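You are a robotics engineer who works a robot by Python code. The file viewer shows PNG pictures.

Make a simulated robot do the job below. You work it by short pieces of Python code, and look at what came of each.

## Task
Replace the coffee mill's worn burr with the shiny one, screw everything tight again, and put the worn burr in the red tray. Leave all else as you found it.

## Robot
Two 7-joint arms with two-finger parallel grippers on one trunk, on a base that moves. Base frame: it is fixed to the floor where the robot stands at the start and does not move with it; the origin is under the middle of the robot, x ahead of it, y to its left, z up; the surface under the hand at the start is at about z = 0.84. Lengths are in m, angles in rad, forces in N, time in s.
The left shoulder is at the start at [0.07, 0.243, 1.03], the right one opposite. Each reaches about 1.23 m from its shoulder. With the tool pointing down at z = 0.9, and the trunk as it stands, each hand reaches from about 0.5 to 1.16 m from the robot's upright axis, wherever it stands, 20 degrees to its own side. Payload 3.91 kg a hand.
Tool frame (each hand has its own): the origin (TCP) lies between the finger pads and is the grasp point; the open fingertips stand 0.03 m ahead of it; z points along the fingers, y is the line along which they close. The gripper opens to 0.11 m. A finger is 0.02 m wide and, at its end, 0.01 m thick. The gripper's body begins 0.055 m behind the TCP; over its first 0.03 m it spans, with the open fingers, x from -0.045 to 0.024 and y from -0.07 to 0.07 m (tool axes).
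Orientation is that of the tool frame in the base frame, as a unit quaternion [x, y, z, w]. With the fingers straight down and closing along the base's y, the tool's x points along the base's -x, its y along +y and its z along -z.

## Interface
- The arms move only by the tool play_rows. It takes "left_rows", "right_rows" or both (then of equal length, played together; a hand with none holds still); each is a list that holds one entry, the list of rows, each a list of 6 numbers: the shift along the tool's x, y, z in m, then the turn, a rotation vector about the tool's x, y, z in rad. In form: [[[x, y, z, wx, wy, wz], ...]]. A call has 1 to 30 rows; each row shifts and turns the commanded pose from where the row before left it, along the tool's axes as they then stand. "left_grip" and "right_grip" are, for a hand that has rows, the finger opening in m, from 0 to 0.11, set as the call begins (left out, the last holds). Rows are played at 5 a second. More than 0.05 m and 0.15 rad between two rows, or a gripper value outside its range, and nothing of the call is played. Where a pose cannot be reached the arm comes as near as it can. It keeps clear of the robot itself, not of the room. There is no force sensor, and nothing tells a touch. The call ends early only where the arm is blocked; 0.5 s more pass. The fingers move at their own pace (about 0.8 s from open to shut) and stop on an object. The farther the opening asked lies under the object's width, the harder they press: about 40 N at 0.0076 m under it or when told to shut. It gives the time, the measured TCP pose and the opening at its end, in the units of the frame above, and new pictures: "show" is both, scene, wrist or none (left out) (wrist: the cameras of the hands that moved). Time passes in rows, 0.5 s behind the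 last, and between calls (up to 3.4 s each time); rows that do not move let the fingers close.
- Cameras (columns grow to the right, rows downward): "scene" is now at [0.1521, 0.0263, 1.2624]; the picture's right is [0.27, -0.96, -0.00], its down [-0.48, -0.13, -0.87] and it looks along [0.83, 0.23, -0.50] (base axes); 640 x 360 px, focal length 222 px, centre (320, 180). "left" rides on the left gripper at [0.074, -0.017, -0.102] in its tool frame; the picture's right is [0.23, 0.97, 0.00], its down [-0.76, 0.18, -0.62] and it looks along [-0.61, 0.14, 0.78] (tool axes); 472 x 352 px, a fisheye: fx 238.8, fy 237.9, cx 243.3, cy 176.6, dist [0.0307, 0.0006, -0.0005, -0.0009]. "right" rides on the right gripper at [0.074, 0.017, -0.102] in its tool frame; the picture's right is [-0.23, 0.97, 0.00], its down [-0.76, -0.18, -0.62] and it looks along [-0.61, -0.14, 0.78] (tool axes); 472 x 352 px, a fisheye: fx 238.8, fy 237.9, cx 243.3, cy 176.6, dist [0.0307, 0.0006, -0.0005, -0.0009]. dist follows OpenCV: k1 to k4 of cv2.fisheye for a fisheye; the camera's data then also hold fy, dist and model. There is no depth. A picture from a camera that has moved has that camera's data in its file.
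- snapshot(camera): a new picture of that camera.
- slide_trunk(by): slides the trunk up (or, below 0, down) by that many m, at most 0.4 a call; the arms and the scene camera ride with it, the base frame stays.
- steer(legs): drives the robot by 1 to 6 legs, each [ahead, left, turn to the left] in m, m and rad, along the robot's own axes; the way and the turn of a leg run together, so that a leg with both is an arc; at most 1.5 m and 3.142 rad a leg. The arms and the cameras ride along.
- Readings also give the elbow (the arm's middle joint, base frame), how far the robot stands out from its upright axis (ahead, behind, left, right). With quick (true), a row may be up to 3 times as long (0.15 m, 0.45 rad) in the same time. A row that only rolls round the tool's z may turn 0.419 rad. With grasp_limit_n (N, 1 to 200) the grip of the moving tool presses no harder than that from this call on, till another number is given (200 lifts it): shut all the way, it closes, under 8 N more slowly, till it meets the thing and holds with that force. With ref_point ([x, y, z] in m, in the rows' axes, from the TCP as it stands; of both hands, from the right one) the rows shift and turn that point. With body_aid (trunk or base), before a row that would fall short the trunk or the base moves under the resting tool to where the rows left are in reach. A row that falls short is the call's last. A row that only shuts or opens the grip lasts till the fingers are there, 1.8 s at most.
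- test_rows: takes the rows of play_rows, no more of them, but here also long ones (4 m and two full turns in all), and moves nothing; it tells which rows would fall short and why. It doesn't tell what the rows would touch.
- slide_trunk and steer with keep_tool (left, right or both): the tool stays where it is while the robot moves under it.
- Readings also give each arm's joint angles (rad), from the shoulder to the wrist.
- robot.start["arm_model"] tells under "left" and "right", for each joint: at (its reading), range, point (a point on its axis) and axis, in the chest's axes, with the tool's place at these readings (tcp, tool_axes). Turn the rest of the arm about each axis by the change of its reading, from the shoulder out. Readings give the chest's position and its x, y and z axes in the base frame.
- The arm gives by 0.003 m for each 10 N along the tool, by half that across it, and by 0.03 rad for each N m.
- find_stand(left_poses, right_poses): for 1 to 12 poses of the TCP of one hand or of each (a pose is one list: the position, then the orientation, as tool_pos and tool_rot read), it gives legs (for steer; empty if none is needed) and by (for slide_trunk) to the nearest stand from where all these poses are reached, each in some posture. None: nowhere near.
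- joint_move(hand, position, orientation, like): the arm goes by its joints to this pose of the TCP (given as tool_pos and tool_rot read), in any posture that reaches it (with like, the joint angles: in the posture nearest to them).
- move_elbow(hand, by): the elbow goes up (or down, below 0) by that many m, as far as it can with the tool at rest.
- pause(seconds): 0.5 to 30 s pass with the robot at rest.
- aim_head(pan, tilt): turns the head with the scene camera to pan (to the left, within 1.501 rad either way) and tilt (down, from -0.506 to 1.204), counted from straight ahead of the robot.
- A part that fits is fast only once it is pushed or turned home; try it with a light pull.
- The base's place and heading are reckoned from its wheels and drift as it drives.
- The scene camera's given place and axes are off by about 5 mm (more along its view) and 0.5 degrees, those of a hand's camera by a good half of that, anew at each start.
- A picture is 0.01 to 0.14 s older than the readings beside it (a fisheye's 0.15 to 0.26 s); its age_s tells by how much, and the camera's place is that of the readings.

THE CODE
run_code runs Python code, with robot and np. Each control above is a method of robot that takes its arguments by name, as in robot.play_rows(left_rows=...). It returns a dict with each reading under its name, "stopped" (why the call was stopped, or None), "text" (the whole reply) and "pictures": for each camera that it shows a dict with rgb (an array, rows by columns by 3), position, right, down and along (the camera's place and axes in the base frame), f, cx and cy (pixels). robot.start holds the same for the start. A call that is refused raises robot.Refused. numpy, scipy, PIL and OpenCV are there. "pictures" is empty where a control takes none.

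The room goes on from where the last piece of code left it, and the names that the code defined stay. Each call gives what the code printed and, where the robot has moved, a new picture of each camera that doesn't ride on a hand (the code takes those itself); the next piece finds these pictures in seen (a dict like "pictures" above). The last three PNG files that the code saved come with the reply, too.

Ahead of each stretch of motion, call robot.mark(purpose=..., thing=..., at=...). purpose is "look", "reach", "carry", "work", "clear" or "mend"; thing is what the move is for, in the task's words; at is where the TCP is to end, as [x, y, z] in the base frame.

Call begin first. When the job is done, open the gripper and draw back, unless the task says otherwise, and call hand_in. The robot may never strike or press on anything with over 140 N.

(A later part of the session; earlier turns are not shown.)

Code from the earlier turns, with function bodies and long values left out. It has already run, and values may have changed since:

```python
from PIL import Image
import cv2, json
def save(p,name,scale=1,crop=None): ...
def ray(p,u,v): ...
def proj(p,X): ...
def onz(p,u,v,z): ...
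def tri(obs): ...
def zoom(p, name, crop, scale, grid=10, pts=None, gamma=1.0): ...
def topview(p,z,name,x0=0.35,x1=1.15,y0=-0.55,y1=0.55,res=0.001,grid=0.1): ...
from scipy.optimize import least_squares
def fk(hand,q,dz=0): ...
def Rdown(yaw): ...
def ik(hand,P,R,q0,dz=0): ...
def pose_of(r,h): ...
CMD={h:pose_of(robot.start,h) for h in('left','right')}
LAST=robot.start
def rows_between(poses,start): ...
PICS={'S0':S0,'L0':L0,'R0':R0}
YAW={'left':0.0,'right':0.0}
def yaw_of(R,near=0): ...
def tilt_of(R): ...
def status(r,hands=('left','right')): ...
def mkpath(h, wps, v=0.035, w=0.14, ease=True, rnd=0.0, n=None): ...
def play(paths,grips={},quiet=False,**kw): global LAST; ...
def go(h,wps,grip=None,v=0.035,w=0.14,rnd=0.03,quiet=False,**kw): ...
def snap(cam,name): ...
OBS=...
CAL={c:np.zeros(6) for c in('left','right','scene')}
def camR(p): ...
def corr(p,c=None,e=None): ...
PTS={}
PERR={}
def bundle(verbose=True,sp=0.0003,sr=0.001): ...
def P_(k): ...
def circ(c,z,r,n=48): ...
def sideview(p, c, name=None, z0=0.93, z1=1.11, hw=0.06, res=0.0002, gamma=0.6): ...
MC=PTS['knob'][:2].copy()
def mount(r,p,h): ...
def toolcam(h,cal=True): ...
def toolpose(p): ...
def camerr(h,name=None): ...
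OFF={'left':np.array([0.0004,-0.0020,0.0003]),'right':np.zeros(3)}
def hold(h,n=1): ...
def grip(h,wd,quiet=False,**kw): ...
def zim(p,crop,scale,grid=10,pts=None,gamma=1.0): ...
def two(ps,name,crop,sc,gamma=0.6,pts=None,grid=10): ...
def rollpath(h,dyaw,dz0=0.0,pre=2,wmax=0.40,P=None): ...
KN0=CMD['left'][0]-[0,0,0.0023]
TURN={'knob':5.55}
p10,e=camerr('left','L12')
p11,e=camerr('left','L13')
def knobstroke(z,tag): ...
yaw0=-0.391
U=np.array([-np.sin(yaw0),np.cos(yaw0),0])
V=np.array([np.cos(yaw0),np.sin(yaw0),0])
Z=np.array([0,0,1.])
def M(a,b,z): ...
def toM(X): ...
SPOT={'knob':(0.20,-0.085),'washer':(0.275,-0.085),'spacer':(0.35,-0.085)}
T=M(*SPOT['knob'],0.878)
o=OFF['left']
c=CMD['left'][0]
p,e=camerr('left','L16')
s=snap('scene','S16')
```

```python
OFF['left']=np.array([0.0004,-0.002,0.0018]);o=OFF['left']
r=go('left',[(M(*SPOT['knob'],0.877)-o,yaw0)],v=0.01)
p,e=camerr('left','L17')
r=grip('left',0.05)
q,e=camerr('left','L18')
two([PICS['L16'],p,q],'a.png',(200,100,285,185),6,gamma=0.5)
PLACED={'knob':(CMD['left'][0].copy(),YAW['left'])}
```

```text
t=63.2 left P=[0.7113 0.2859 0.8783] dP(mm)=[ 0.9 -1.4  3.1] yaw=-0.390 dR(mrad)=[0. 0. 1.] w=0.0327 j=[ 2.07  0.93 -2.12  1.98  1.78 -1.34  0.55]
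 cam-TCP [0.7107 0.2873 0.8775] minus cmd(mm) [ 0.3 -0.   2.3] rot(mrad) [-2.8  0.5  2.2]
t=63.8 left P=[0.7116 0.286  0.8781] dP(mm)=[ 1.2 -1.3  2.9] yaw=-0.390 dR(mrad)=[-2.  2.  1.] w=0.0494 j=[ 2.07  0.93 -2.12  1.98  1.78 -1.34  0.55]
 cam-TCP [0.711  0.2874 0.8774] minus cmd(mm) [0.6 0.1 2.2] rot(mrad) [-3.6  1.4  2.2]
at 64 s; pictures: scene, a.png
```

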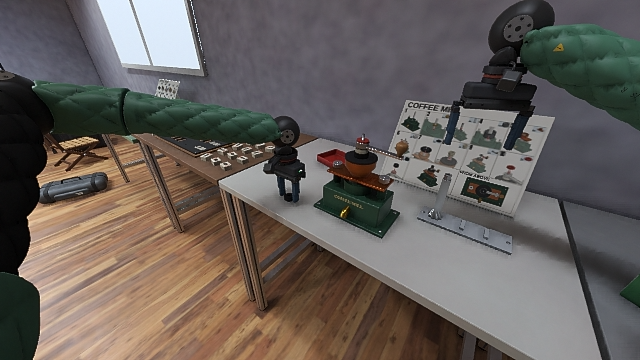

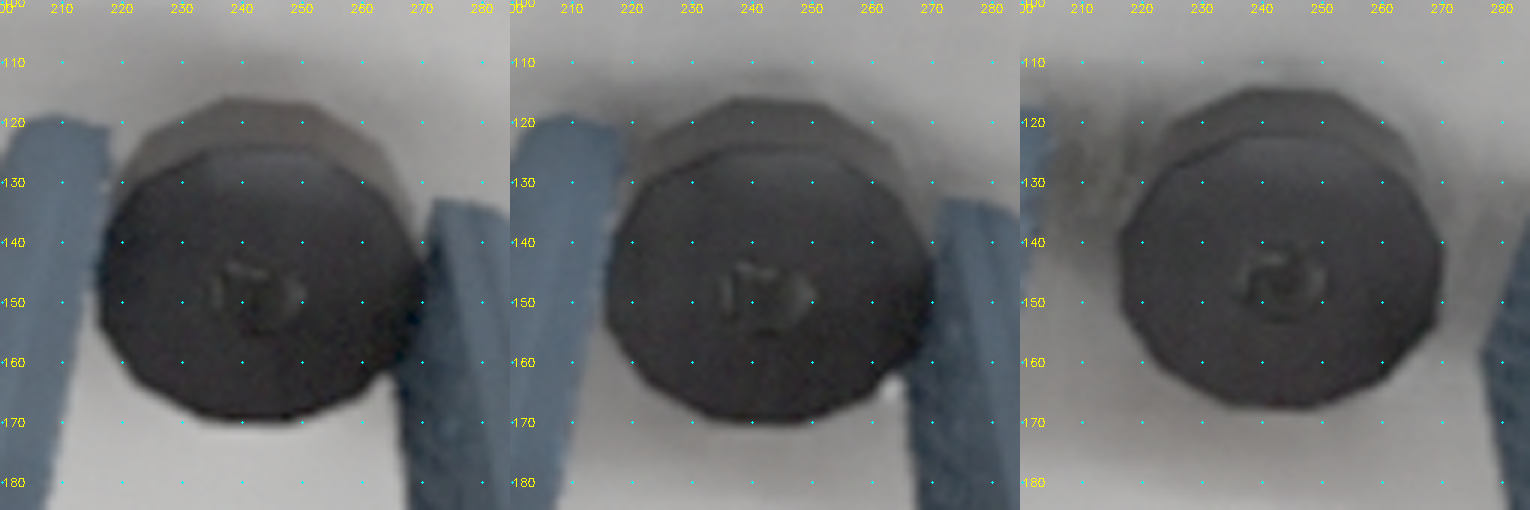

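```python
robot.mark(purpose='reach',thing='red washer on the spindle',at=[0.713,0.068,1.09])
o=OFF['left'];c=CMD['left'][0]
r=go('left',[(c+[0,0,0.20],yaw0),(M(0.08,-0.035,1.14)-o,yaw0)],rnd=0.1,v=0.04)
p,e=camerr('left','L19');save(p,'a.png',2.5)
r=go('left',[(M(0,0,1.14)-o,yaw0),(M(0,0,1.11)-o,yaw0)],rnd=0.03,v=0.025)
p,e=camerr('left','L20');zoom(p,'b.png',(150,15,340,190),6,gamma=0.7)
s=snap('scene','S20');zoom(s,'c.png',(335,110,395,170),14,gamma=0.7)
```

```text
t=66.8 left P=[0.7108 0.1548 1.1396] dP(mm)=[-0.1 -2.5  1.4] yaw=-0.390 dR(mrad)=[0. 2. 1.] w=0.0494 j=[ 2.29  0.69 -1.93  1.8   2.12 -1.58  0.62]
 cam-TCP [0.7101 0.1549 1.1384] minus cmd(mm) [-0.8 -2.4  0.2] rot(mrad) [-1.5  0.4  2.4]
t=68.5 left P=[0.7121 0.0689 1.1103] dP(mm)=[-0.7 -1.1  2.1] yaw=-0.390 dR(mrad)=[0. 2. 1.] w=0.0494 j=[ 2.25  0.56 -1.91  1.79  2.12 -1.51  0.72]
 cam-TCP [0.7115 0.0685 1.1099] minus cmd(mm) [-1.3 -1.5  1.7] rot(mrad) [-0.9  2.3  1.5]
at 68 s; pictures: scene, a.png, b.png, c.png
```

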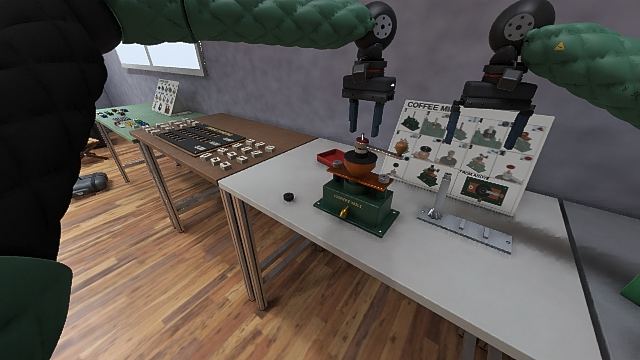

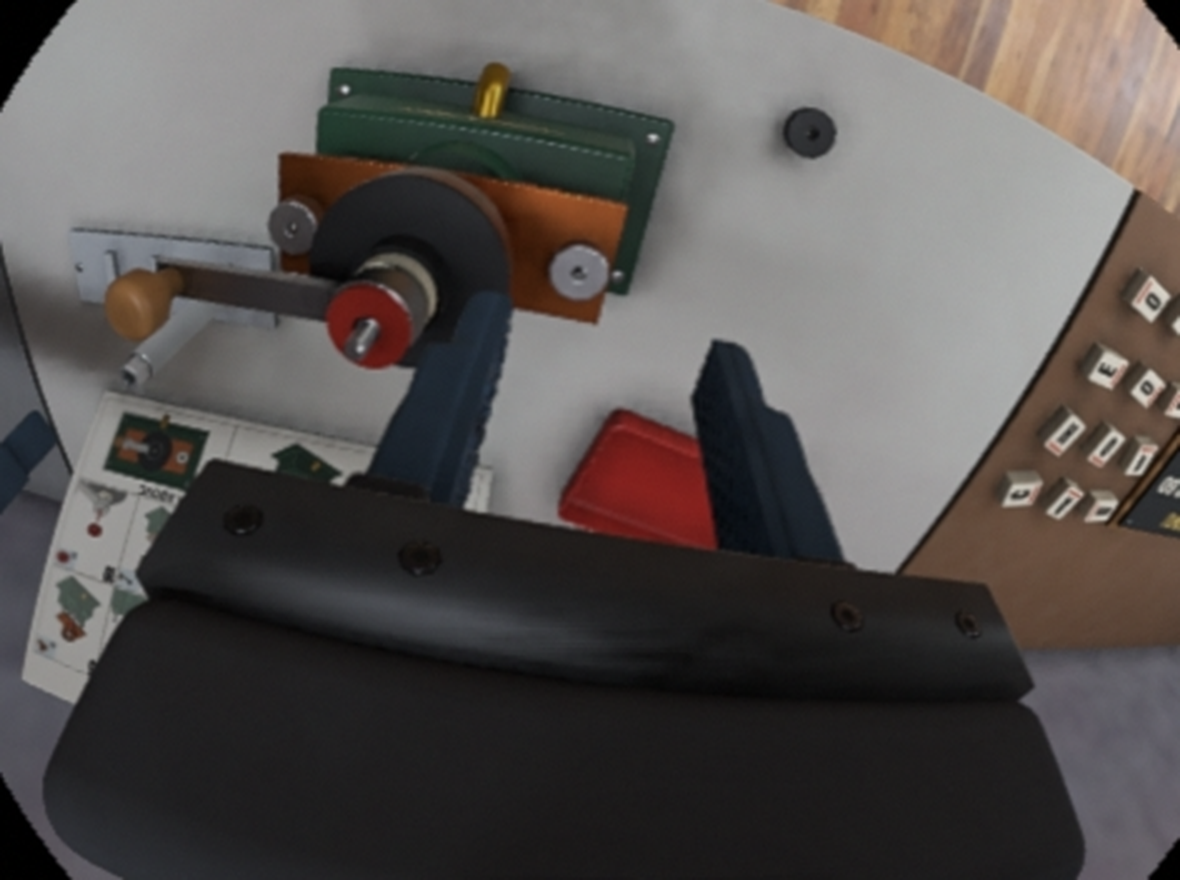

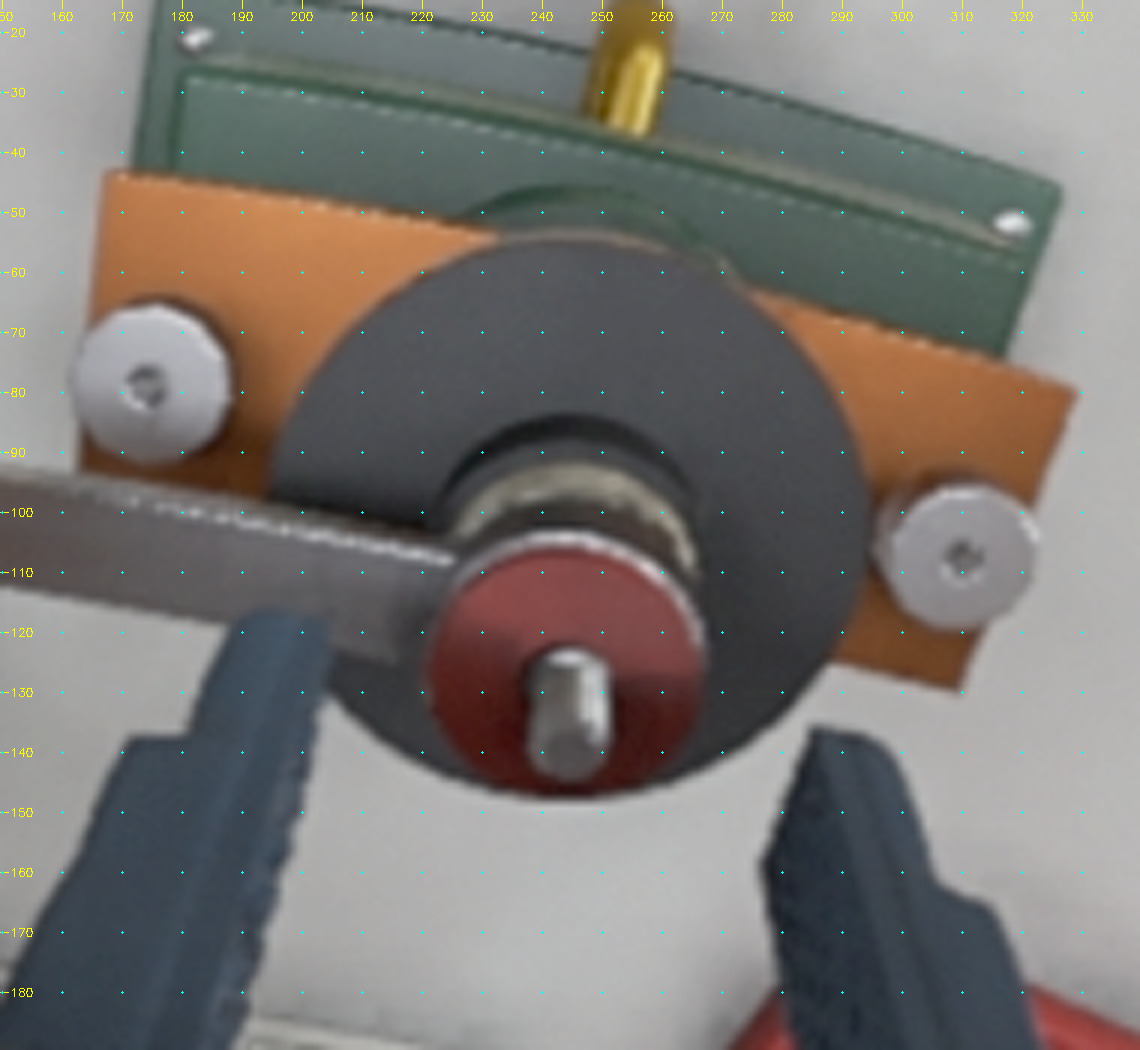

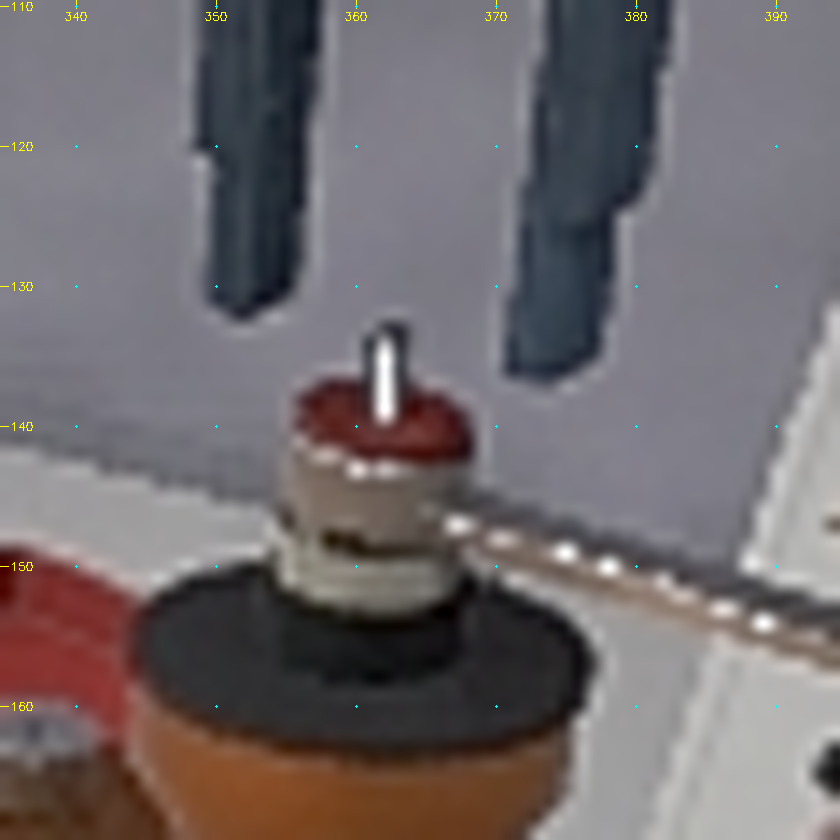

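```python
zoom(PICS['L19'],'a.png',(105,85,195,155),14,gamma=0.7,grid=5)
zoom(PICS['L20'],'b.png',(212,80,277,153),14,gamma=0.7,grid=5)
zoom(PICS['L19'],'c.png',(20,20,345,160),4,gamma=0.7)
```

```text
at 68 s; pictures: a.png, b.png, c.png
```

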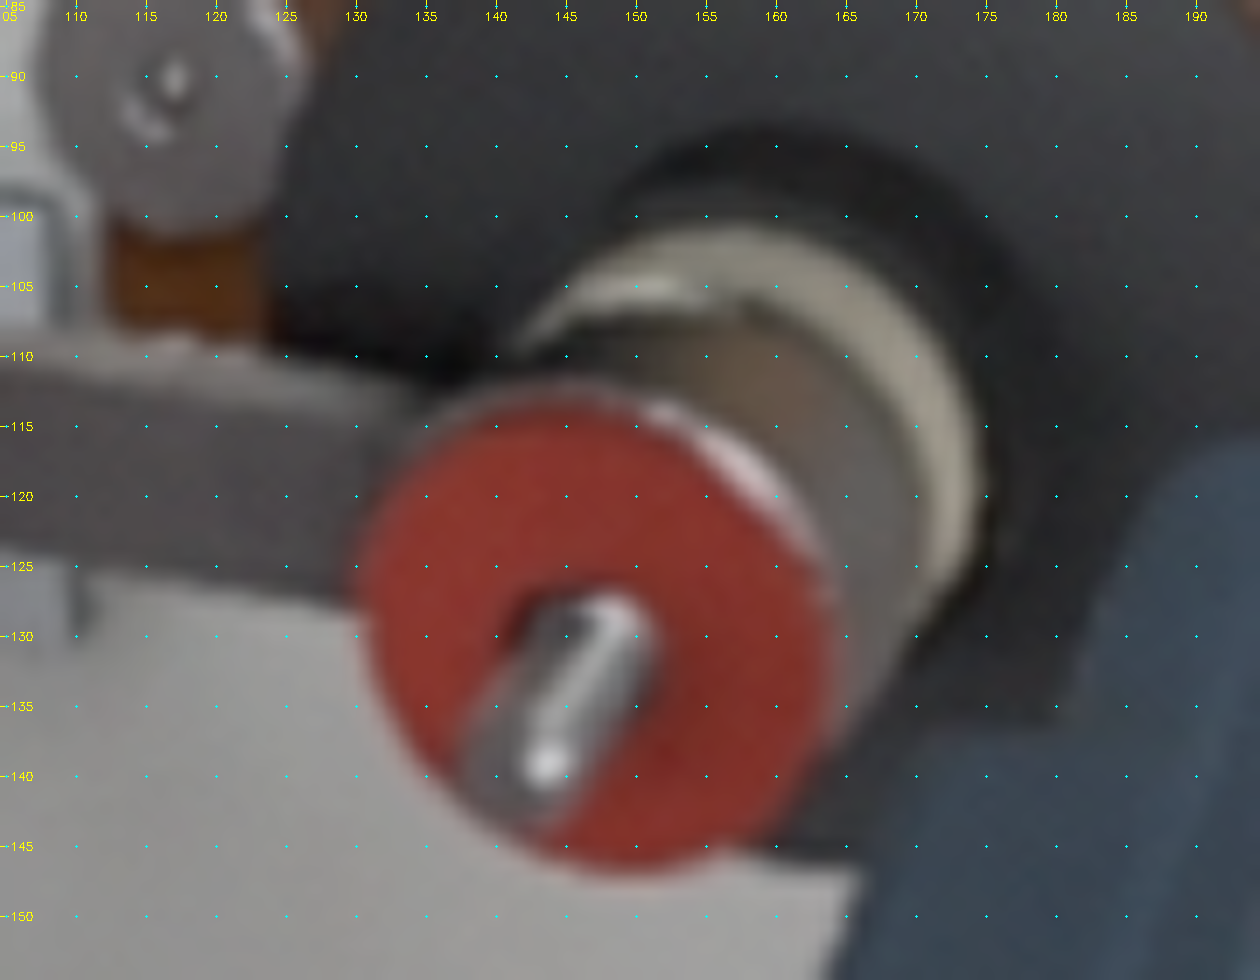

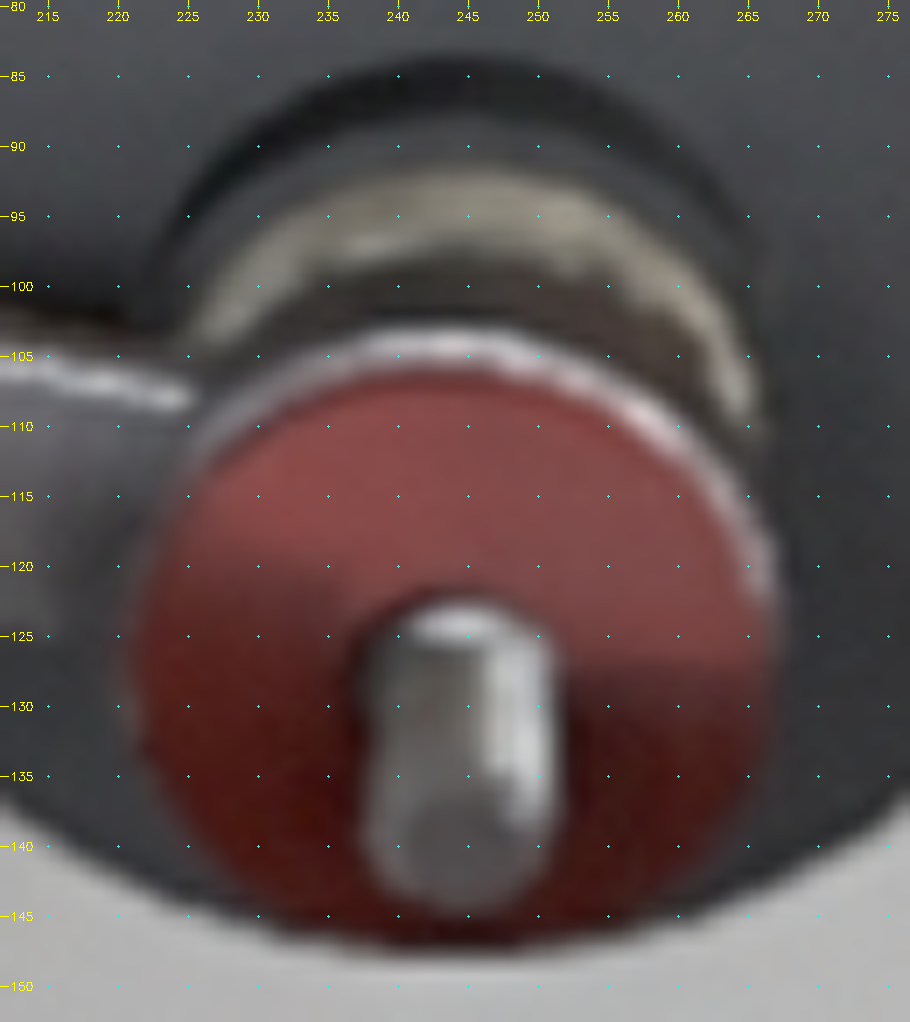

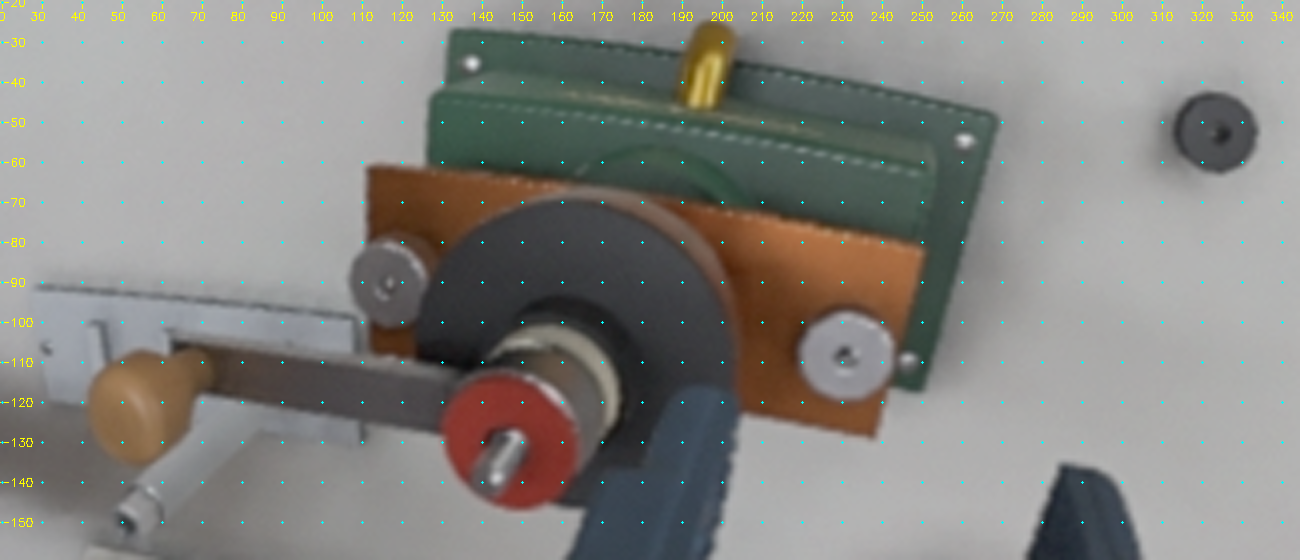

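```python
OBS['nutL'].update({'L4':(172.8,109.4),'L19':(231.2,108.5),'L20':(310.3,107.5)})
OBS['nutR'].update({'L4':(315.1,84.5),'L19':(116.0,90.8),'L20':(174,79.2)})
OBS['knob'].update({'L4':(240.9,149.8)})
OBS['pBL'].update({'L4':(154,78.5),'L19':(238.3,129),'L20':(309.8,130)})
OBS['pBR'].update({'L4':(323.8,47.7)})
OBS['pFL'].update({'L4':(173,132),'L19':(250.7,82),'L20':(329.3,80)})
OBS['pFR'].update({'L19':(111.2,61),'L20':(167.3,43.2)})
OBS['sBL'].update({'L4':(166.5,52),'L19':(246.7,109.5)})
OBS['sBR'].update({'L4':(308,24.5)})
OBS['sFL'].update({'L19':(260.8,54.6),'L20':(318.3,51.8)})
OBS['sFR'].update({'L19':(137.5,35.3),'L20':(182.5,21.2)})
OBS['spin']={'L19':(141.8,139.8),'L20':(244.4,139.6),'S20':(362.2,133.3)}
OBS['nb']['L19']=(51,150);OBS['stR']['L19']=(31,106.3)
for k,v in {'nutL':(336.8,161.7),'nutR':(383.8,176.2)}.items():OBS[k]['S20']=v
# circles on the mill's axis, found by edge search
from scipy.ndimage import map_coordinates,gaussian_filter
def edges(p,pts,nrm,rng=2.5,sign=None,chan=None,minG=4):
    im=gaussian_filter(np.array(p['rgb']).astype(float)**0.6*255**0.4,(0.5,0.5,0))
    if chan is not None: im=(im@np.array(chan,float))[...,None]
    ts=np.arange(-rng,rng+1e-6,0.1);out=[]
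    for c,n in zip(pts,nrm):
        S=c[None]+ts[:,None]*n[None]
        if S.min()<2 or S[:,0].max()>im.shape[1]-3 or S[:,1].max()>im.shape[0]-3:continue
        prof=np.stack([map_coordinates(im[...,k],[S[:,1],S[:,0]],order=3,prefilter=False) for k in range(im.shape[2])],1)
        g=np.gradient(prof,0.1,axis=0);g=np.linalg.norm(g,axis=1) if sign is None else sign*g.sum(1)
        i=np.argmax(g)
        if 0<i<len(ts)-1 and g[i]>minG:out.append(S[i])
    return np.array(out)
def circ_edges(p,c,z,r,a0=0,a1=360,step=8,**kw):
    # angles count from the side that faces the camera
    d=np.array(p['position'])[:2]-c[:2];b=np.arctan2(d[1],d[0]);a=b+np.radians(np.arange(a0,a1,step))
    f=lambda rr:proj(p,np.stack([c[0]+rr*np.cos(a),c[1]+rr*np.sin(a),np.full(len(a),z)],1))
    g=lambda da:proj(p,np.stack([c[0]+r*np.cos(a+da),c[1]+r*np.sin(a+da),np.full(len(a),z)],1))
    uv=f(r);t=g(0.01)-g(-0.01);n=np.stack([t[:,1],-t[:,0]],1);n/=np.linalg.norm(n,axis=1)[:,None]
    n*=np.sign(np.sum(n*(f(r*1.05)-uv),1))[:,None]
    return edges(p,uv,n,**kw)
def rays(p,uv):
    uv=np.atleast_2d(np.array(uv,float))
    if p.get('model')=='fisheye':
        x=(uv[:,0]-p['cx'])/p['f'];y=(uv[:,1]-p['cy'])/p['fy'];td=np.maximum(np.hypot(x,y),1e-9);k=p['dist'];t=td
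        for _ in range(8):t=td/(1+k[0]*t**2+k[1]*t**4+k[2]*t**6+k[3]*t**8)
        d=np.stack([x/td*np.sin(t),y/td*np.sin(t),np.cos(t)],1)
    else:d=np.stack([(uv[:,0]-p['cx'])/p['f'],(uv[:,1]-p['cy'])/p['f'],np.ones(len(uv))],1)
    return d@np.array([p['right'],p['down'],p['along']])
def onzs(p,uv,z):
    d=rays(p,uv);o=np.array(p['position']);return o+d*((z-o[2])/d[:,2])[:,None]
def fitcirc(p,uv,z,r=None,c0=None):
    X=onzs(p,uv,z)[:,:2];c0=X.mean(0) if c0 is None else c0[:2]
    if r is None:
        s=least_squares(lambda x:(np.linalg.norm(X-x[:2],axis=1)-x[2])*1e3,np.r_[c0,np.linalg.norm(X-c0,axis=1).mean()],loss='soft_l1',f_scale=0.2);return s.x[:2],s.x[2],np.std(s.fun)
    s=least_squares(lambda x:(np.linalg.norm(X-x,axis=1)-r)*1e3,c0,loss='soft_l1',f_scale=0.2);return s.x,r,np.std(s.fun)
MP=dict(cx=MC[0],cy=MC[1],yaw=yaw0,A=0.072,zn=0.979,pa=0.088,pb=0.033,zp=0.961,sa=0.103,sb=0.05,zs=0.846,zk=1.082,zt=1.079)
def millpt(n,m):
    u=np.array([-np.sin(m['yaw']),np.cos(m['yaw']),0]);v=np.array([np.cos(m['yaw']),np.sin(m['yaw']),0]);c=np.array([m['cx'],m['cy'],0])
    sa=1 if n[-1]=='L' else -1;sb=1 if n[1]=='B' else -1
    if n in('nutL','nutR'):return c+sa*m['A']*u+m['zn']*Z
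    if n in('pFL','pFR','pBL','pBR'):return c+sa*m['pa']*u+sb*m['pb']*v+m['zp']*Z
    if n in('sFL','sFR','sBL','sBR'):return c+sa*m['sa']*u+sb*m['sb']*v+m['zs']*Z
    if n=='knob':return c+m['zk']*Z
    if n=='spin':return c+m['zt']*Z
def bundle2(verbose=True,sp=0.001,sr=0.002):
    free=[n for n in OBS if millpt(n,MP) is None];pics=sorted({k for o in OBS.values() for k in o});cams=['left','right','scene'];keys=list(MP)
    X0=[tri([(corr(PICS[k]),*uv) for k,uv in OBS[n].items()])[0] for n in free];n1=18+6*len(pics);n2=n1+len(keys)
    x0=np.r_[np.concatenate([CAL[c] for c in cams]),np.zeros(6*len(pics)),[MP[k] for k in keys],np.ravel(X0)]
    def f(x):
        C={c:x[6*i:6*i+6] for i,c in enumerate(cams)};E=x[18:n1].reshape(-1,6);m=dict(zip(keys,x[n1:n2]));X=dict(zip(free,x[n2:].reshape(-1,3)))
        Q={k:corr(PICS[k],C[PICS[k]['cam']],E[i]) for i,k in enumerate(pics)};res=[]
        for n in OBS:
            P=X[n] if n in X else millpt(n,m)
            res+=[(proj(Q[k],P)-uv)/0.45 for k,uv in OBS[n].items()]
        pr=[C[c]/(np.r_[[0.005]*3,[0.009]*3] if c=='scene' else np.r_[[0.0025]*3,[0.005]*3]) for c in cams]
        return np.r_[np.ravel(res),np.ravel(pr),(E/np.r_[[sp]*3,[sr]*3]).ravel()]
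    s=least_squares(f,x0,loss='soft_l1',f_scale=2,x_scale=1e-3);x=s.x;sd=np.sqrt(np.diag(np.linalg.inv(s.jac.T@s.jac)))
    for i,c in enumerate(cams):CAL[c]=x[6*i:6*i+6];print(c,np.round(CAL[c]*1e3,1),'+-',np.round(sd[6*i:6*i+6]*1e3,1))
    for i,k in enumerate(pics):PERR[k]=x[18+6*i:24+6*i]
    for i,k in enumerate(keys):MP[k]=x[n1+i];print(k,round(MP[k],4),round(sd[n1+i]*1e3,2),end='; ')
    print();j=0
    for n in OBS:
        PTS[n]=x[n2:].reshape(-1,3)[free.index(n)] if n in free else millpt(n,MP);m=len(OBS[n]);rs=s.fun[j:j+2*m].reshape(-1,2)*0.45;j+=2*m
        if verbose:print(n,PTS[n],{k:float(np.round(np.linalg.norm(r_),1)) for k,r_ in zip(OBS[n],rs)})
    if verbose:print({k:np.round(PERR[k]*1e3,1).tolist() for k in pics})
bundle2()
```

```text
left [ 0.7 -0.4  0.3  5.   0.4 -4.4] +- [0.6 1.3 1.6 1.8 2.3 2.7]
right [-1.  -0.7 -2.8  1.7 -3.5 -2.3] +- [1.8 1.7 1.9 3.7 3.9 3.7]
scene [-0.2  1.6  6.3 -1.2  3.8 -3. ] +- [2.9 3.5 3.2 5.4 4.8 3.6]
cx 0.7132 0.5; cy 0.0681 0.51; yaw -0.3839 3.5; A 0.0723 0.4; zn 0.978 2.31; pa 0.0886 0.46; pb 0.0327 0.21; zp 0.9602 2.35; sa 0.1036 0.56; sb 0.0501 0.34; zs 0.8441 2.85; zk 1.081 2.1; zt 1.0778 2.13; 
knob [0.7132 0.0681 1.081 ] {'S0': 0.1, 'L0': 0.3, 'L1': 0.5, 'L2': 0.6, 'L3': 0.2, 'L4': 0.3}
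nutL [0.7403 0.1351 0.978 ] {'S0': 0.5, 'L0': 0.1, 'L1': 0.1, 'L2': 0.1, 'L3': 0.9, 'L4': 0.2, 'L19': 0.5, 'L20': 0.6, 'S20': 0.2}
nutR [0.6861 0.0011 0.978 ] {'S0': 0.1, 'L0': 0.6, 'R0': 0.6, 'L3': 0.7, 'L4': 0.2, 'L19': 0.4, 'L20': 0.4, 'S20': 0.3}
pFR [ 0.6497 -0.0018  0.9602] {'S0': 0.4, 'L0': 0.4, 'R0': 0.5, 'L1': 2.1, 'L19': 0.5, 'L20': 0.1}
pFL [0.716  0.1625 0.9602] {'S0': 0.6, 'L0': 0.4, 'L1': 0.6, 'L2': 0.1, 'L4': 0.0, 'L19': 0.2, 'L20': 0.3}
pBR [ 0.7103 -0.0263  0.9602] {'S0': 0.2, 'R0': 0.5, 'L2': 0.4, 'L3': 0.8, 'L4': 0.4}
pBL [0.7767 0.138  0.9602] {'L0': 0.5, 'L1': 0.1, 'L2': 0.5, 'L3': 1.2, 'L4': 1.1, 'L19': 0.8, 'L20': 0.1}
sFL [0.7055 0.1829 0.8441] {'S0': 0.5, 'L0': 0.5, 'L1': 0.6, 'L2': 0.2, 'L19': 0.8, 'L20': 0.7}
sFR [ 0.6279 -0.0092  0.8441] {'S0': 0.4, 'L0': 0.1, 'L19': 0.3, 'L20': 0.5}
sBR [ 0.7209 -0.0468  0.8441] {'S0': 0.5, 'R0': 0.3, 'L3': 1.0, 'L4': 0.5}
sBL [0.7985 0.1453 0.8441] {'L0': 0.0, 'L1': 0.2, 'L2': 0.5, 'L3': 0.6, 'L4': 1.2, 'L19': 0.4}
nb [ 0.7407 -0.1602  0.9806] {'S0': 0.3, 'R0': 0.2, 'L2': 0.3, 'L19': 0.3}
stL [ 0.7525 -0.1313  0.8428] {'S0': 0.1, 'R0': 0.1, 'L2': 0.1}
stR [ 0.676  -0.3233  0.8425] {'S0': 0.1, 'R0': 0.2, 'L2': 0.6, 'L19': 0.2}
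spin [0.7132 0.0681 1.0778] {'L19': 0.7, 'L20': 0.3, 'S20': 0.1}
{'L0': [0.3, 0.1, -0.4, -0.4, -0.7, 0.4], 'L1': [0.3, -0.8, 0.9, 0.2, -0.7, 2.1], 'L19': [-0.1, 0.7, -0.8, -2.0, -1.1, 0.9], 'L2': [-0.1, -0.5, -0.2, 1.7, -1.2, -1.1], 'L20': [-0.6, 0.4, -0.0, -1.7, -1.4, 1.0], 'L3': [0.1, -1.0, 0.9, 1.3, 4.7, -4.9], 'L4': [0.1, 1.0, -0.3, 1.7, 2.3, -0.5], 'R0': [-0.2, -0.1, -0.4, 0.3, -0.5, -0.4], 'S0': [0.1, 0.1, 0.1, -0.3, 0.3, -0.3], 'S20': [-0.1, -0.1, 0.1, 0.2, -0.2, 0.1]}
at 68 s; pictures: none, as the robot has not moved
```

```python
MC=np.array([MP['cx'],MP['cy']]);yaw0=MP['yaw'];U=np.array([-np.sin(yaw0),np.cos(yaw0),0]);V=np.array([np.cos(yaw0),np.sin(yaw0),0])
def showedges(p,E,crop,sc,gamma=0.7,pts=None):
    im=zim(p,crop,sc,grid=0,gamma=gamma,pts=pts)
    for u,v in E:cv2.circle(im,(int(round((u-crop[0]+.5)*sc-.5)),int(round((v-crop[1]+.5)*sc-.5))),1,(0,255,0),-1)
    return im
def fitzr(data,z,r,c=None):
    # common centre, height and radius from edge points in several pictures
    def f(x):
        cc=x[2:4] if c is None else c
        return np.concatenate([(np.linalg.norm(onzs(p,E,x[0])[:,:2]-cc,axis=1)-x[1])*1e3 for p,E in data])
    s=least_squares(f,[z,r]+(list(MC) if c is None else []),loss='soft_l1',f_scale=0.2,x_scale=1e-3);return s.x,np.std(s.fun)
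pa,pb=P_('L19'),P_('L20')
red=(1,-0.5,-0.5)
D=[(p,circ_edges(p,MC,1.061,0.016,sign=-1,chan=red,minG=1.5,rng=3)) for p in(pa,pb)]
print('washer',fitzr(D,1.061,0.016))
D2=[(P_(k),circ_edges(P_(k),MC,1.014,0.043,-60,60,4)) for k in('L2','L3','L4','L20')]+[(P_(k),circ_edges(P_(k),MC,1.014,0.043,150,210,4)) for k in('L20',)]+[(P_('L2'),circ_edges(P_('L2'),MC,1.014,0.043,-120,-60,4))]
print('lid',fitzr(D2,1.014,0.043))
mod=np.r_[circ(MC,1.061,0.016),circ(MC,1.041,0.016),circ(MC,1.029,0.0175)]
Image.fromarray(showedges(pa,D[0][1],(120,85,195,155),12,pts=mod)).save('a.png')
Image.fromarray(showedges(pb,D[1][1],(212,80,277,153),12,pts=mod)).save('b.png')
```

```text
washer (array([1.0625, 0.0162, 0.7126, 0.0679]), np.float64(0.4345430448563113))
lid (array([1.0151, 0.0444, 0.7134, 0.0682]), np.float64(0.41420640123901353))
at 68 s; pictures: a.png, b.png
```

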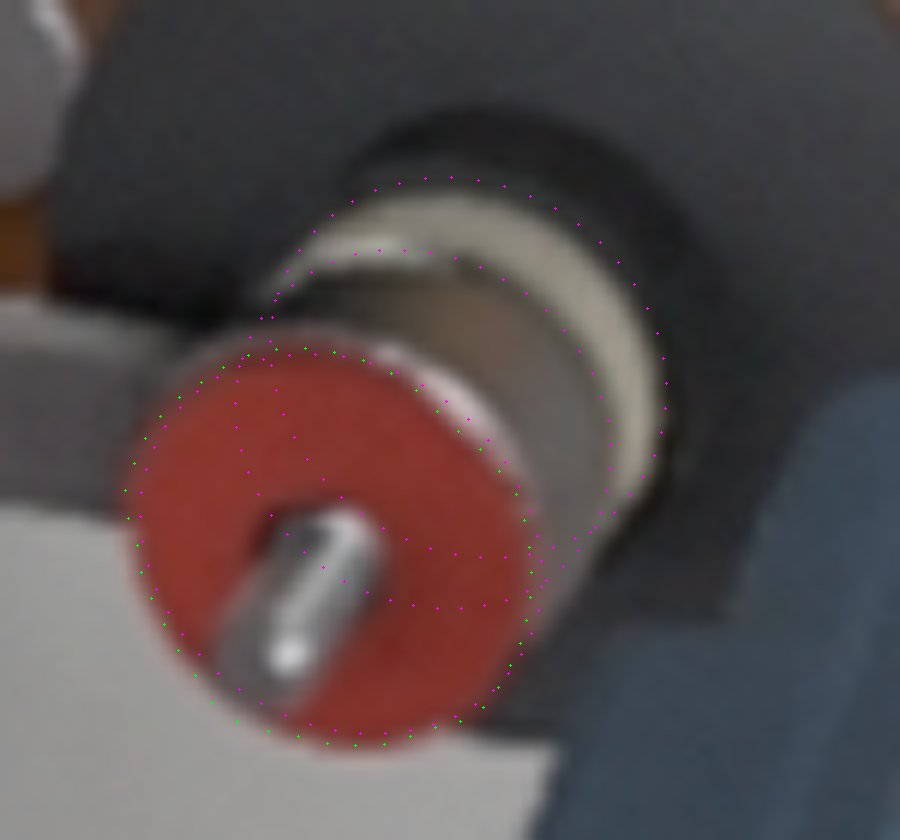

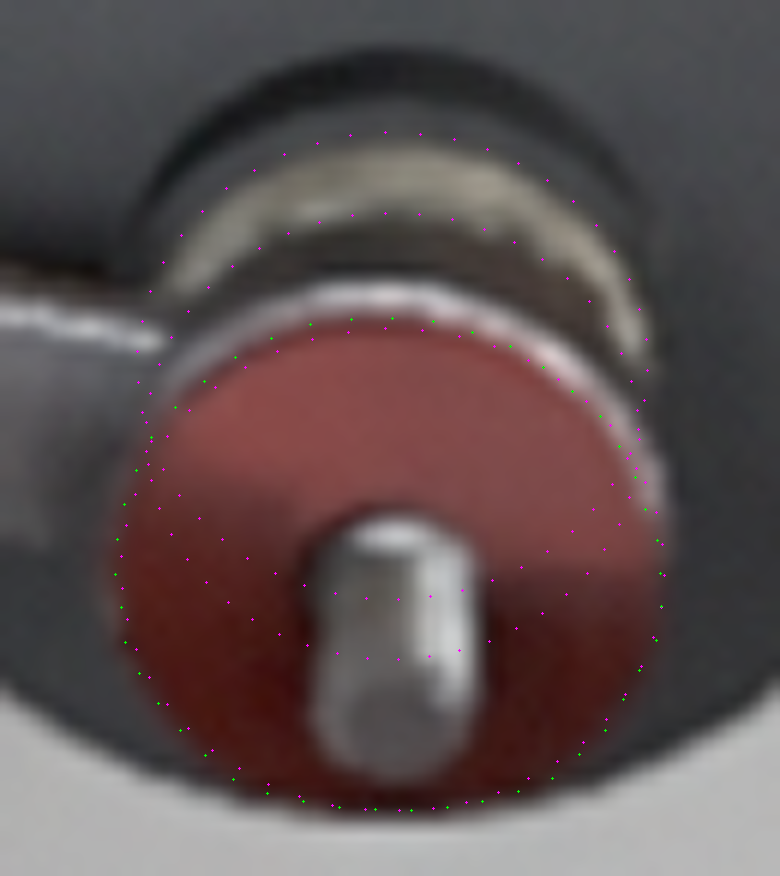

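```python
def planview(p,z,a0=-0.14,a1=0.1,b0=-0.06,b1=0.06,res=0.0004,gamma=0.7,grid=0.02,label=''):
    A,B=np.meshgrid(np.arange(a1,a0,-res),np.arange(b1,b0,-res))
    P=np.r_[MC,z]+A[...,None]*U+B[...,None]*V;uv=proj(p,P).astype(np.float32)
    im=cv2.remap((255*(np.array(p['rgb'])/255)**gamma).astype(np.uint8),uv[...,0],uv[...,1],cv2.INTER_CUBIC)
    if grid:
        for a in np.arange(np.ceil(a0/grid-1e-6)*grid,a1,grid):
            cv2.putText(im,'%d'%round(a*1e3),(int((a1-a)/res)-8,10),0,0.33,(255,255,0),1)
            for b in np.arange(np.ceil(b0/grid-1e-6)*grid,b1,grid):cv2.circle(im,(int(round((a1-a)/res)),int(round((b1-b)/res))),1,(0,255,255),-1)
        for b in np.arange(np.ceil(b0/grid-1e-6)*grid,b1,grid):cv2.putText(im,'%d'%round(b*1e3),(1,int((b1-b)/res)+4),0,0.33,(255,255,0),1)
    cv2.putText(im,label,(30,im.shape[0]-8),0,0.5,(0,255,0),1)
    return im
ks=['L3','L4','L5','L7','L8','L9','L10','L11','L12','L13','L14a','L14b','L15','L19','L20']
ims=[planview(P_(k),1.047,-0.14,0.03,-0.04,0.04,label=k) for k in ks]
Image.fromarray(np.vstack([np.hstack(ims[i:i+3]) for i in range(0,15,3)])).save('a.png')
```

```text
at 68 s; pictures: a.png
```

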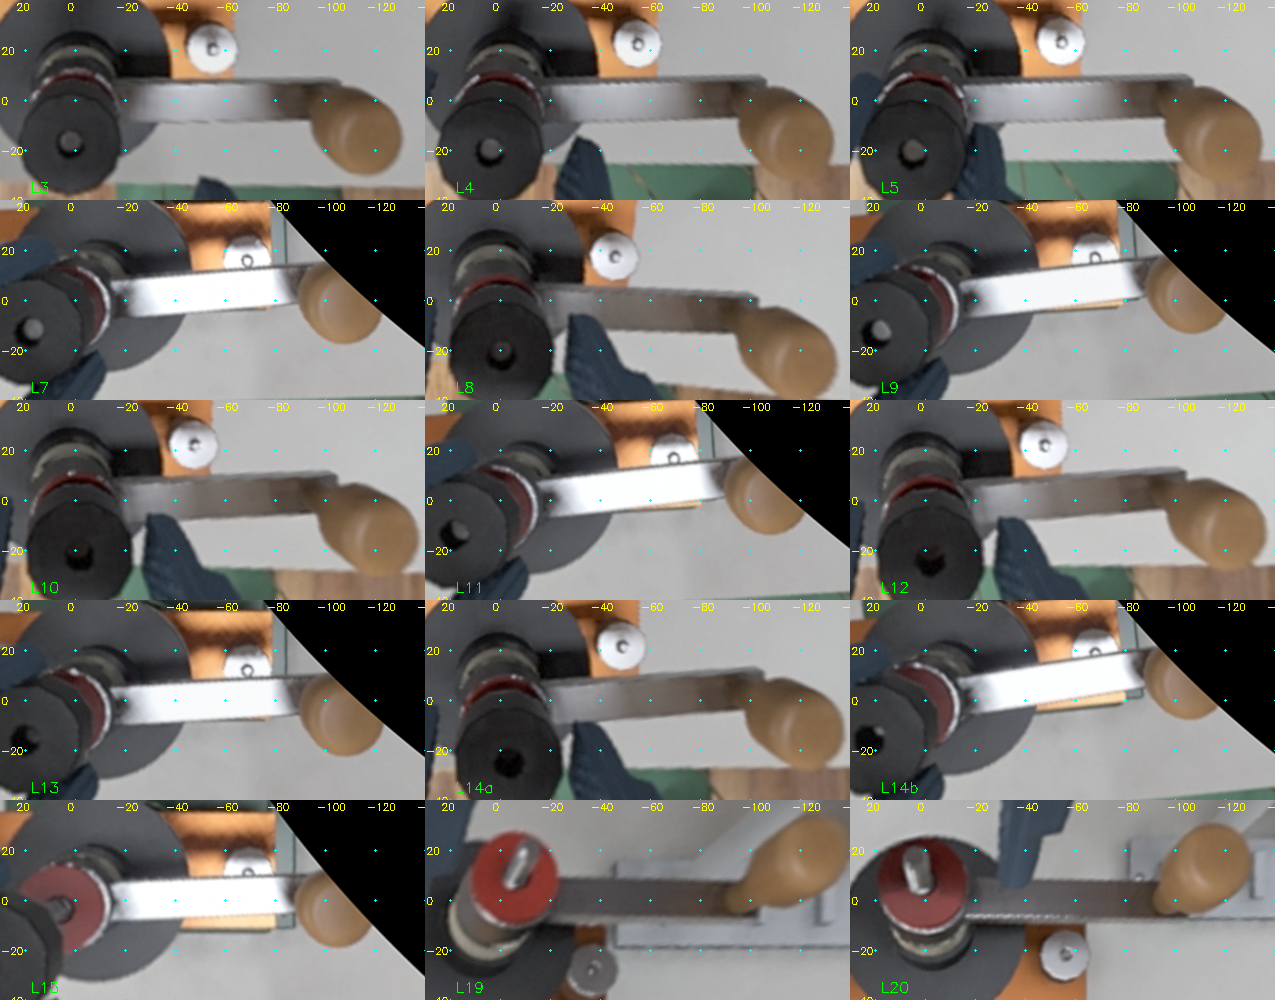

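```python
def settle(t=0.5):
    global LAST
    LAST=robot.pause(seconds=t);return LAST
tc=toolcam('left')
TIPS=[(0.11,(157.5,110.3),(326.3,146.3),(316,167.7)),(0.07,(188,115.7),(299.3,139.3),(290.5,161)),(0.0501,(204.3,118.7),(285.3,135.7),(277,158.5))]
for z in(0.028,0.03,0.032):
    for w,a,b,c in TIPS:
        A,B,C=[onz(tc,*uv,z) for uv in(a,b,c)];print(z,w,'gap-w',round((B[1]-A[1]-w)*1e3,2),'yc',round((B[1]+A[1])/2*1e3,2),'x',np.round([A[0]*1e3,B[0]*1e3,C[0]*1e3],2))
def truetool(k):
    p=P_(k);t=toolcam(p['cam']);R=camR(p)@camR(t).T;return p['position']-R@t['position'],R
P,R=truetool('L20');print('L20 tool',P,toM(P),P-CMD['left'][0],R[:,2])
for k in('L3','L4','L19'):print(k,truetool(k)[0])
w=0.0494;tips=[P+R@np.array([x,s*y,0.03]) for x in(-0.009,0.009) for y in(w/2,w/2+0.009) for s in(-1,1)]
zoom(P_('S20'),'a.png',(340,118,388,155),22,gamma=0.7,pts=np.r_[tips,circ(MC,1.062,0.016,16),circ(MC,1.0778,0.004,8),circ(MC,1.041,0.017,16)],grid=0)
```

```text
0.028 0.11 gap-w -0.44 yc -0.84 x [10.1   9.74 -8.32]
0.028 0.07 gap-w 0.6 yc -1.1 x [10.    9.92 -7.38]
0.028 0.0501 gap-w 0.85 yc -0.88 x [10.01 10.11 -7.65]
0.03 0.11 gap-w 1.23 yc -0.59 x [ 9.15  8.77 -9.56]
0.03 0.07 gap-w 1.68 yc -0.85 x [ 9.04  8.96 -8.61]
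0.03 0.0501 gap-w 1.63 yc -0.64 x [ 9.05  9.15 -8.88]
0.032 0.11 gap-w 2.91 yc -0.34 x [  8.19   7.81 -10.8 ]
0.032 0.07 gap-w 2.76 yc -0.61 x [ 8.08  8.   -9.83]
0.032 0.0501 gap-w 2.41 yc -0.39 x [  8.09   8.19 -10.11]
L20 tool [0.7119 0.0677 1.1102] [-0.0008 -0.0011  1.1102] [-0.0009 -0.0023  0.002 ] [-0.0007 -0.0017 -1.    ]
L3 [0.7144 0.0651 1.1293]
L4 [0.7132 0.0663 1.0999]
L19 [0.7104 0.1547 1.1396]
at 68 s; pictures: a.png
```

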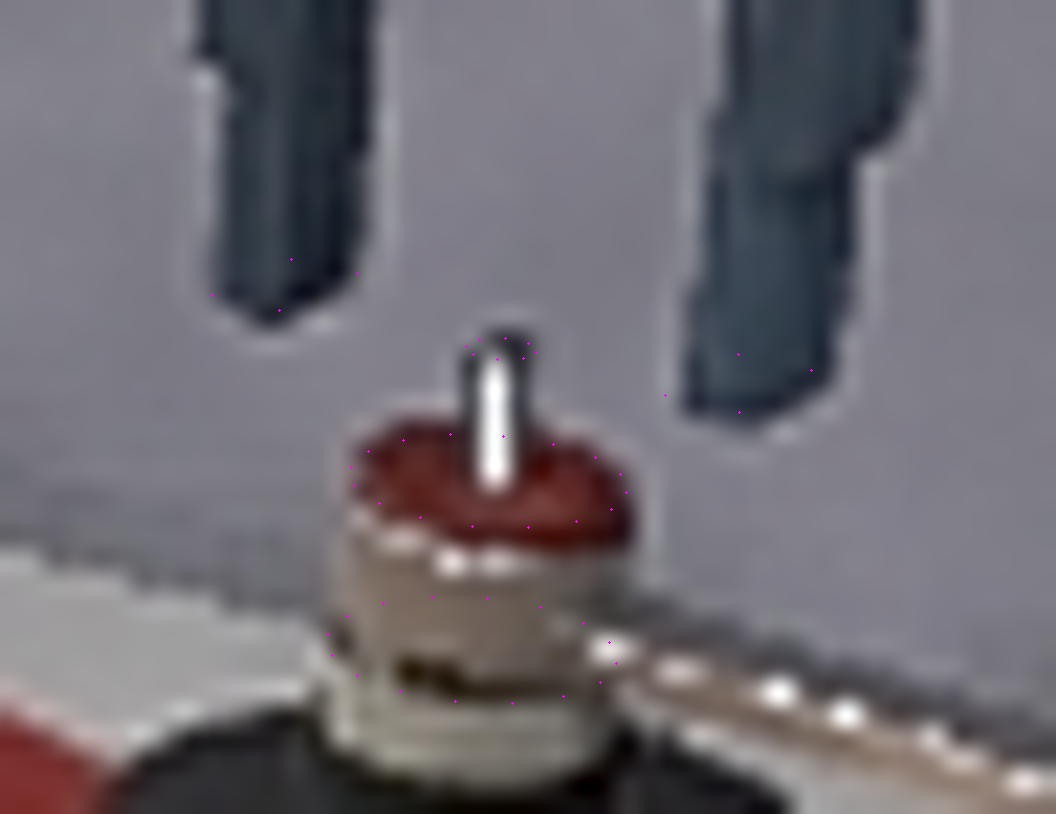

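```python
c=CMD['left'][0]+0.001*U+0.0006*V;c[2]=1.0870
r=go('left',[(c,yaw0)],v=0.012,grip=0.044)
r=grip('left',0.0,grasp_limit_n=12)
settle();status(LAST,['left'])
p,e=camerr('left','L21');zoom(p,'a.png',(190,85,295,185),9,gamma=0.7)
s=snap('scene','S21');zoom(s,'b.png',(340,118,388,155),18,gamma=0.7)
```

```text
t=69.5 left P=[0.7154 0.068  1.0893] dP(mm)=[ 1.7 -2.7  2.3] yaw=-0.390 dR(mrad)=[ 0.  2. -7.] w=0.0436 j=[ 2.23  0.56 -1.93  1.8   2.1  -1.48  0.72]
t=70.7 left P=[0.7133 0.0686 1.0894] dP(mm)=[-0.4 -2.1  2.4] yaw=-0.390 dR(mrad)=[ 1. -4. -7.] w=0.0338 j=[ 2.23  0.56 -1.93  1.81  2.1  -1.48  0.73]
t=71.2 left P=[0.7135 0.0684 1.0894] dP(mm)=[-0.2 -2.3  2.4] yaw=-0.389 dR(mrad)=[ 4. -3. -5.] w=0.0338 j=[ 2.23  0.56 -1.93  1.81  2.1  -1.48  0.73]
 cam-TCP [0.7121 0.0686 1.0892] minus cmd(mm) [-1.7 -2.1  2.2] rot(mrad) [ 1.5 -1.1 -5.9]
at 71 s; pictures: scene, a.png, b.png
```

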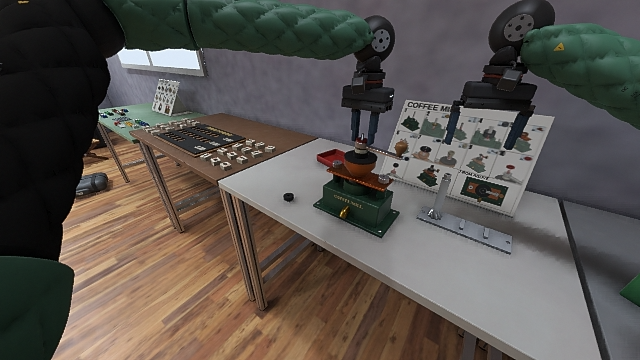

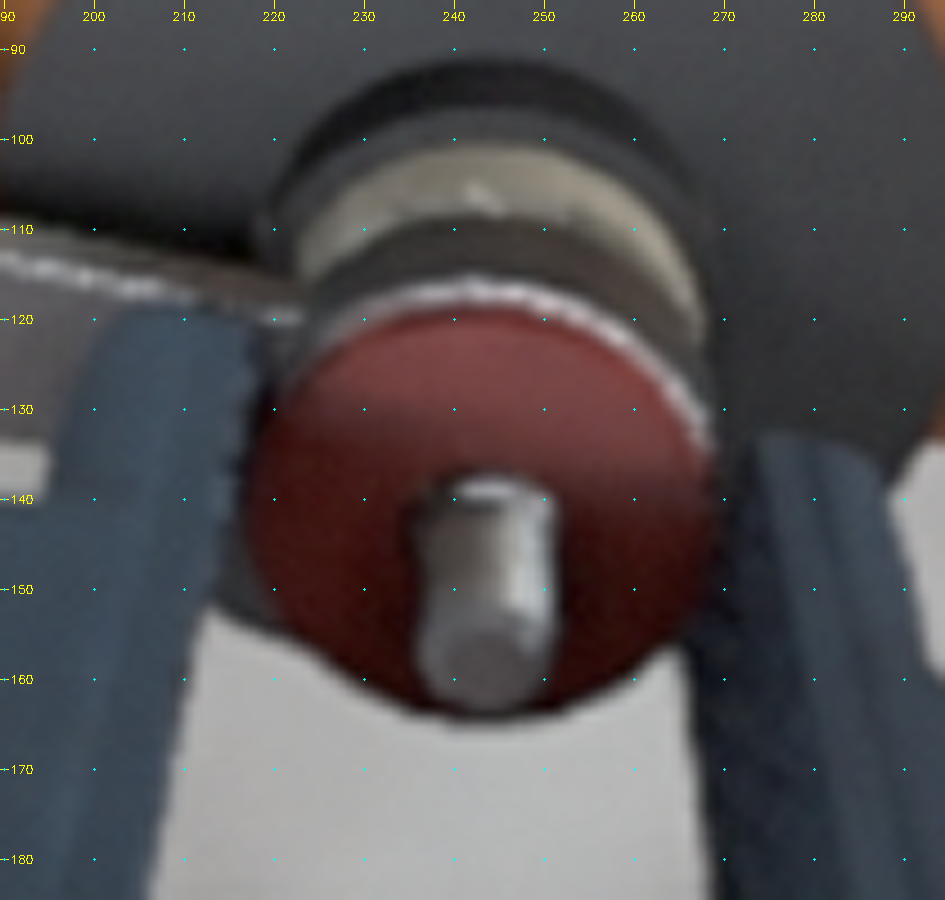

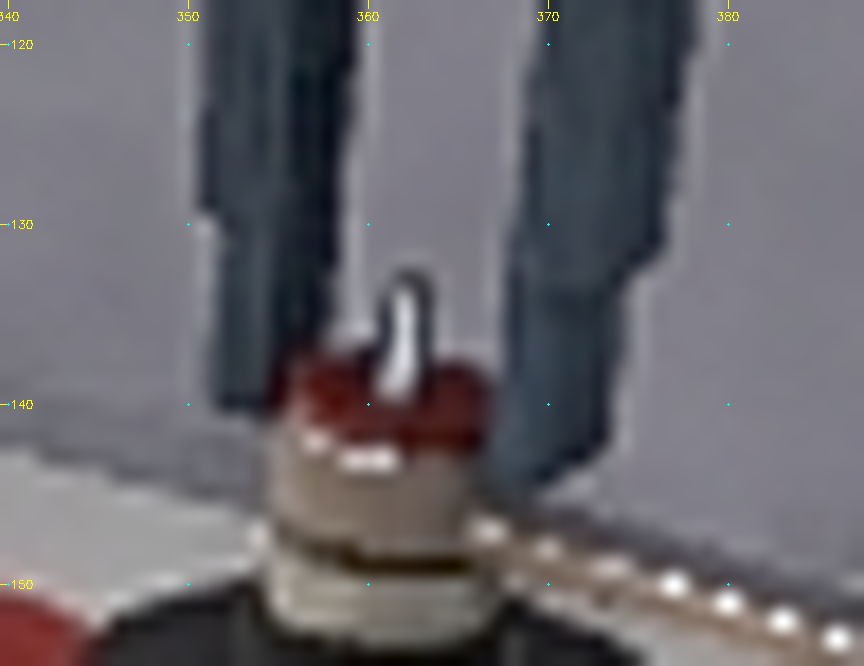

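```python
p=PICS['L21'];tc=toolcam('left');tp=dict(tc);tp['rgb']=p['rgb']
E=circ_edges(tp,np.array([0,-0.001]),0.027,0.016,sign=-1,chan=red,minG=1.0,rng=3,step=5)
for z in(0.026,0.027,0.028,0.029):print(z,fitcirc(tp,E,z),onz(tp,243.7,157.8,z-0.0158))
for zh in(0.028,0.029,0.030,0.031,0.032):print('hub edge',zh,onz(tp,244,115.8,zh),onz(tp,244,119,zh))
Image.fromarray(showedges(tp,E,(205,100,285,170),12,gamma=0.5,pts=[[x,y,0.03] for x in np.arange(-0.009,0.0091,0.003) for y in(-0.0176,0.0162)])).save('a.png')
```

```text
0.026 (array([ 0.0001, -0.0003]), np.float64(0.01630836574096058), np.float64(0.32483420611111063)) [-0.0007  0.0004  0.0102]
0.027 (array([-0.0005, -0.0001]), np.float64(0.016434875664483605), np.float64(0.32735811247366636)) [-0.0014  0.0006  0.0112]
0.028 (array([-0.0011,  0.    ]), np.float64(0.016561385386767637), np.float64(0.32988208180853235)) [-0.002   0.0007  0.0122]
0.029 (array([-0.0016,  0.0001]), np.float64(0.016687894910430028), np.float64(0.3324061153146601)) [-0.0027  0.0009  0.0132]
hub edge 0.028 [ 0.017  -0.0036  0.028 ] [ 0.015  -0.0031  0.028 ]
hub edge 0.029 [ 0.0166 -0.0035  0.029 ] [ 0.0146 -0.003   0.029 ]
hub edge 0.03 [ 0.0162 -0.0034  0.03  ] [ 0.0141 -0.0029  0.03  ]
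hub edge 0.031 [ 0.0158 -0.0033  0.031 ] [ 0.0137 -0.0028  0.031 ]
hub edge 0.032 [ 0.0153 -0.0032  0.032 ] [ 0.0132 -0.0027  0.032 ]
at 71 s; pictures: a.png
```

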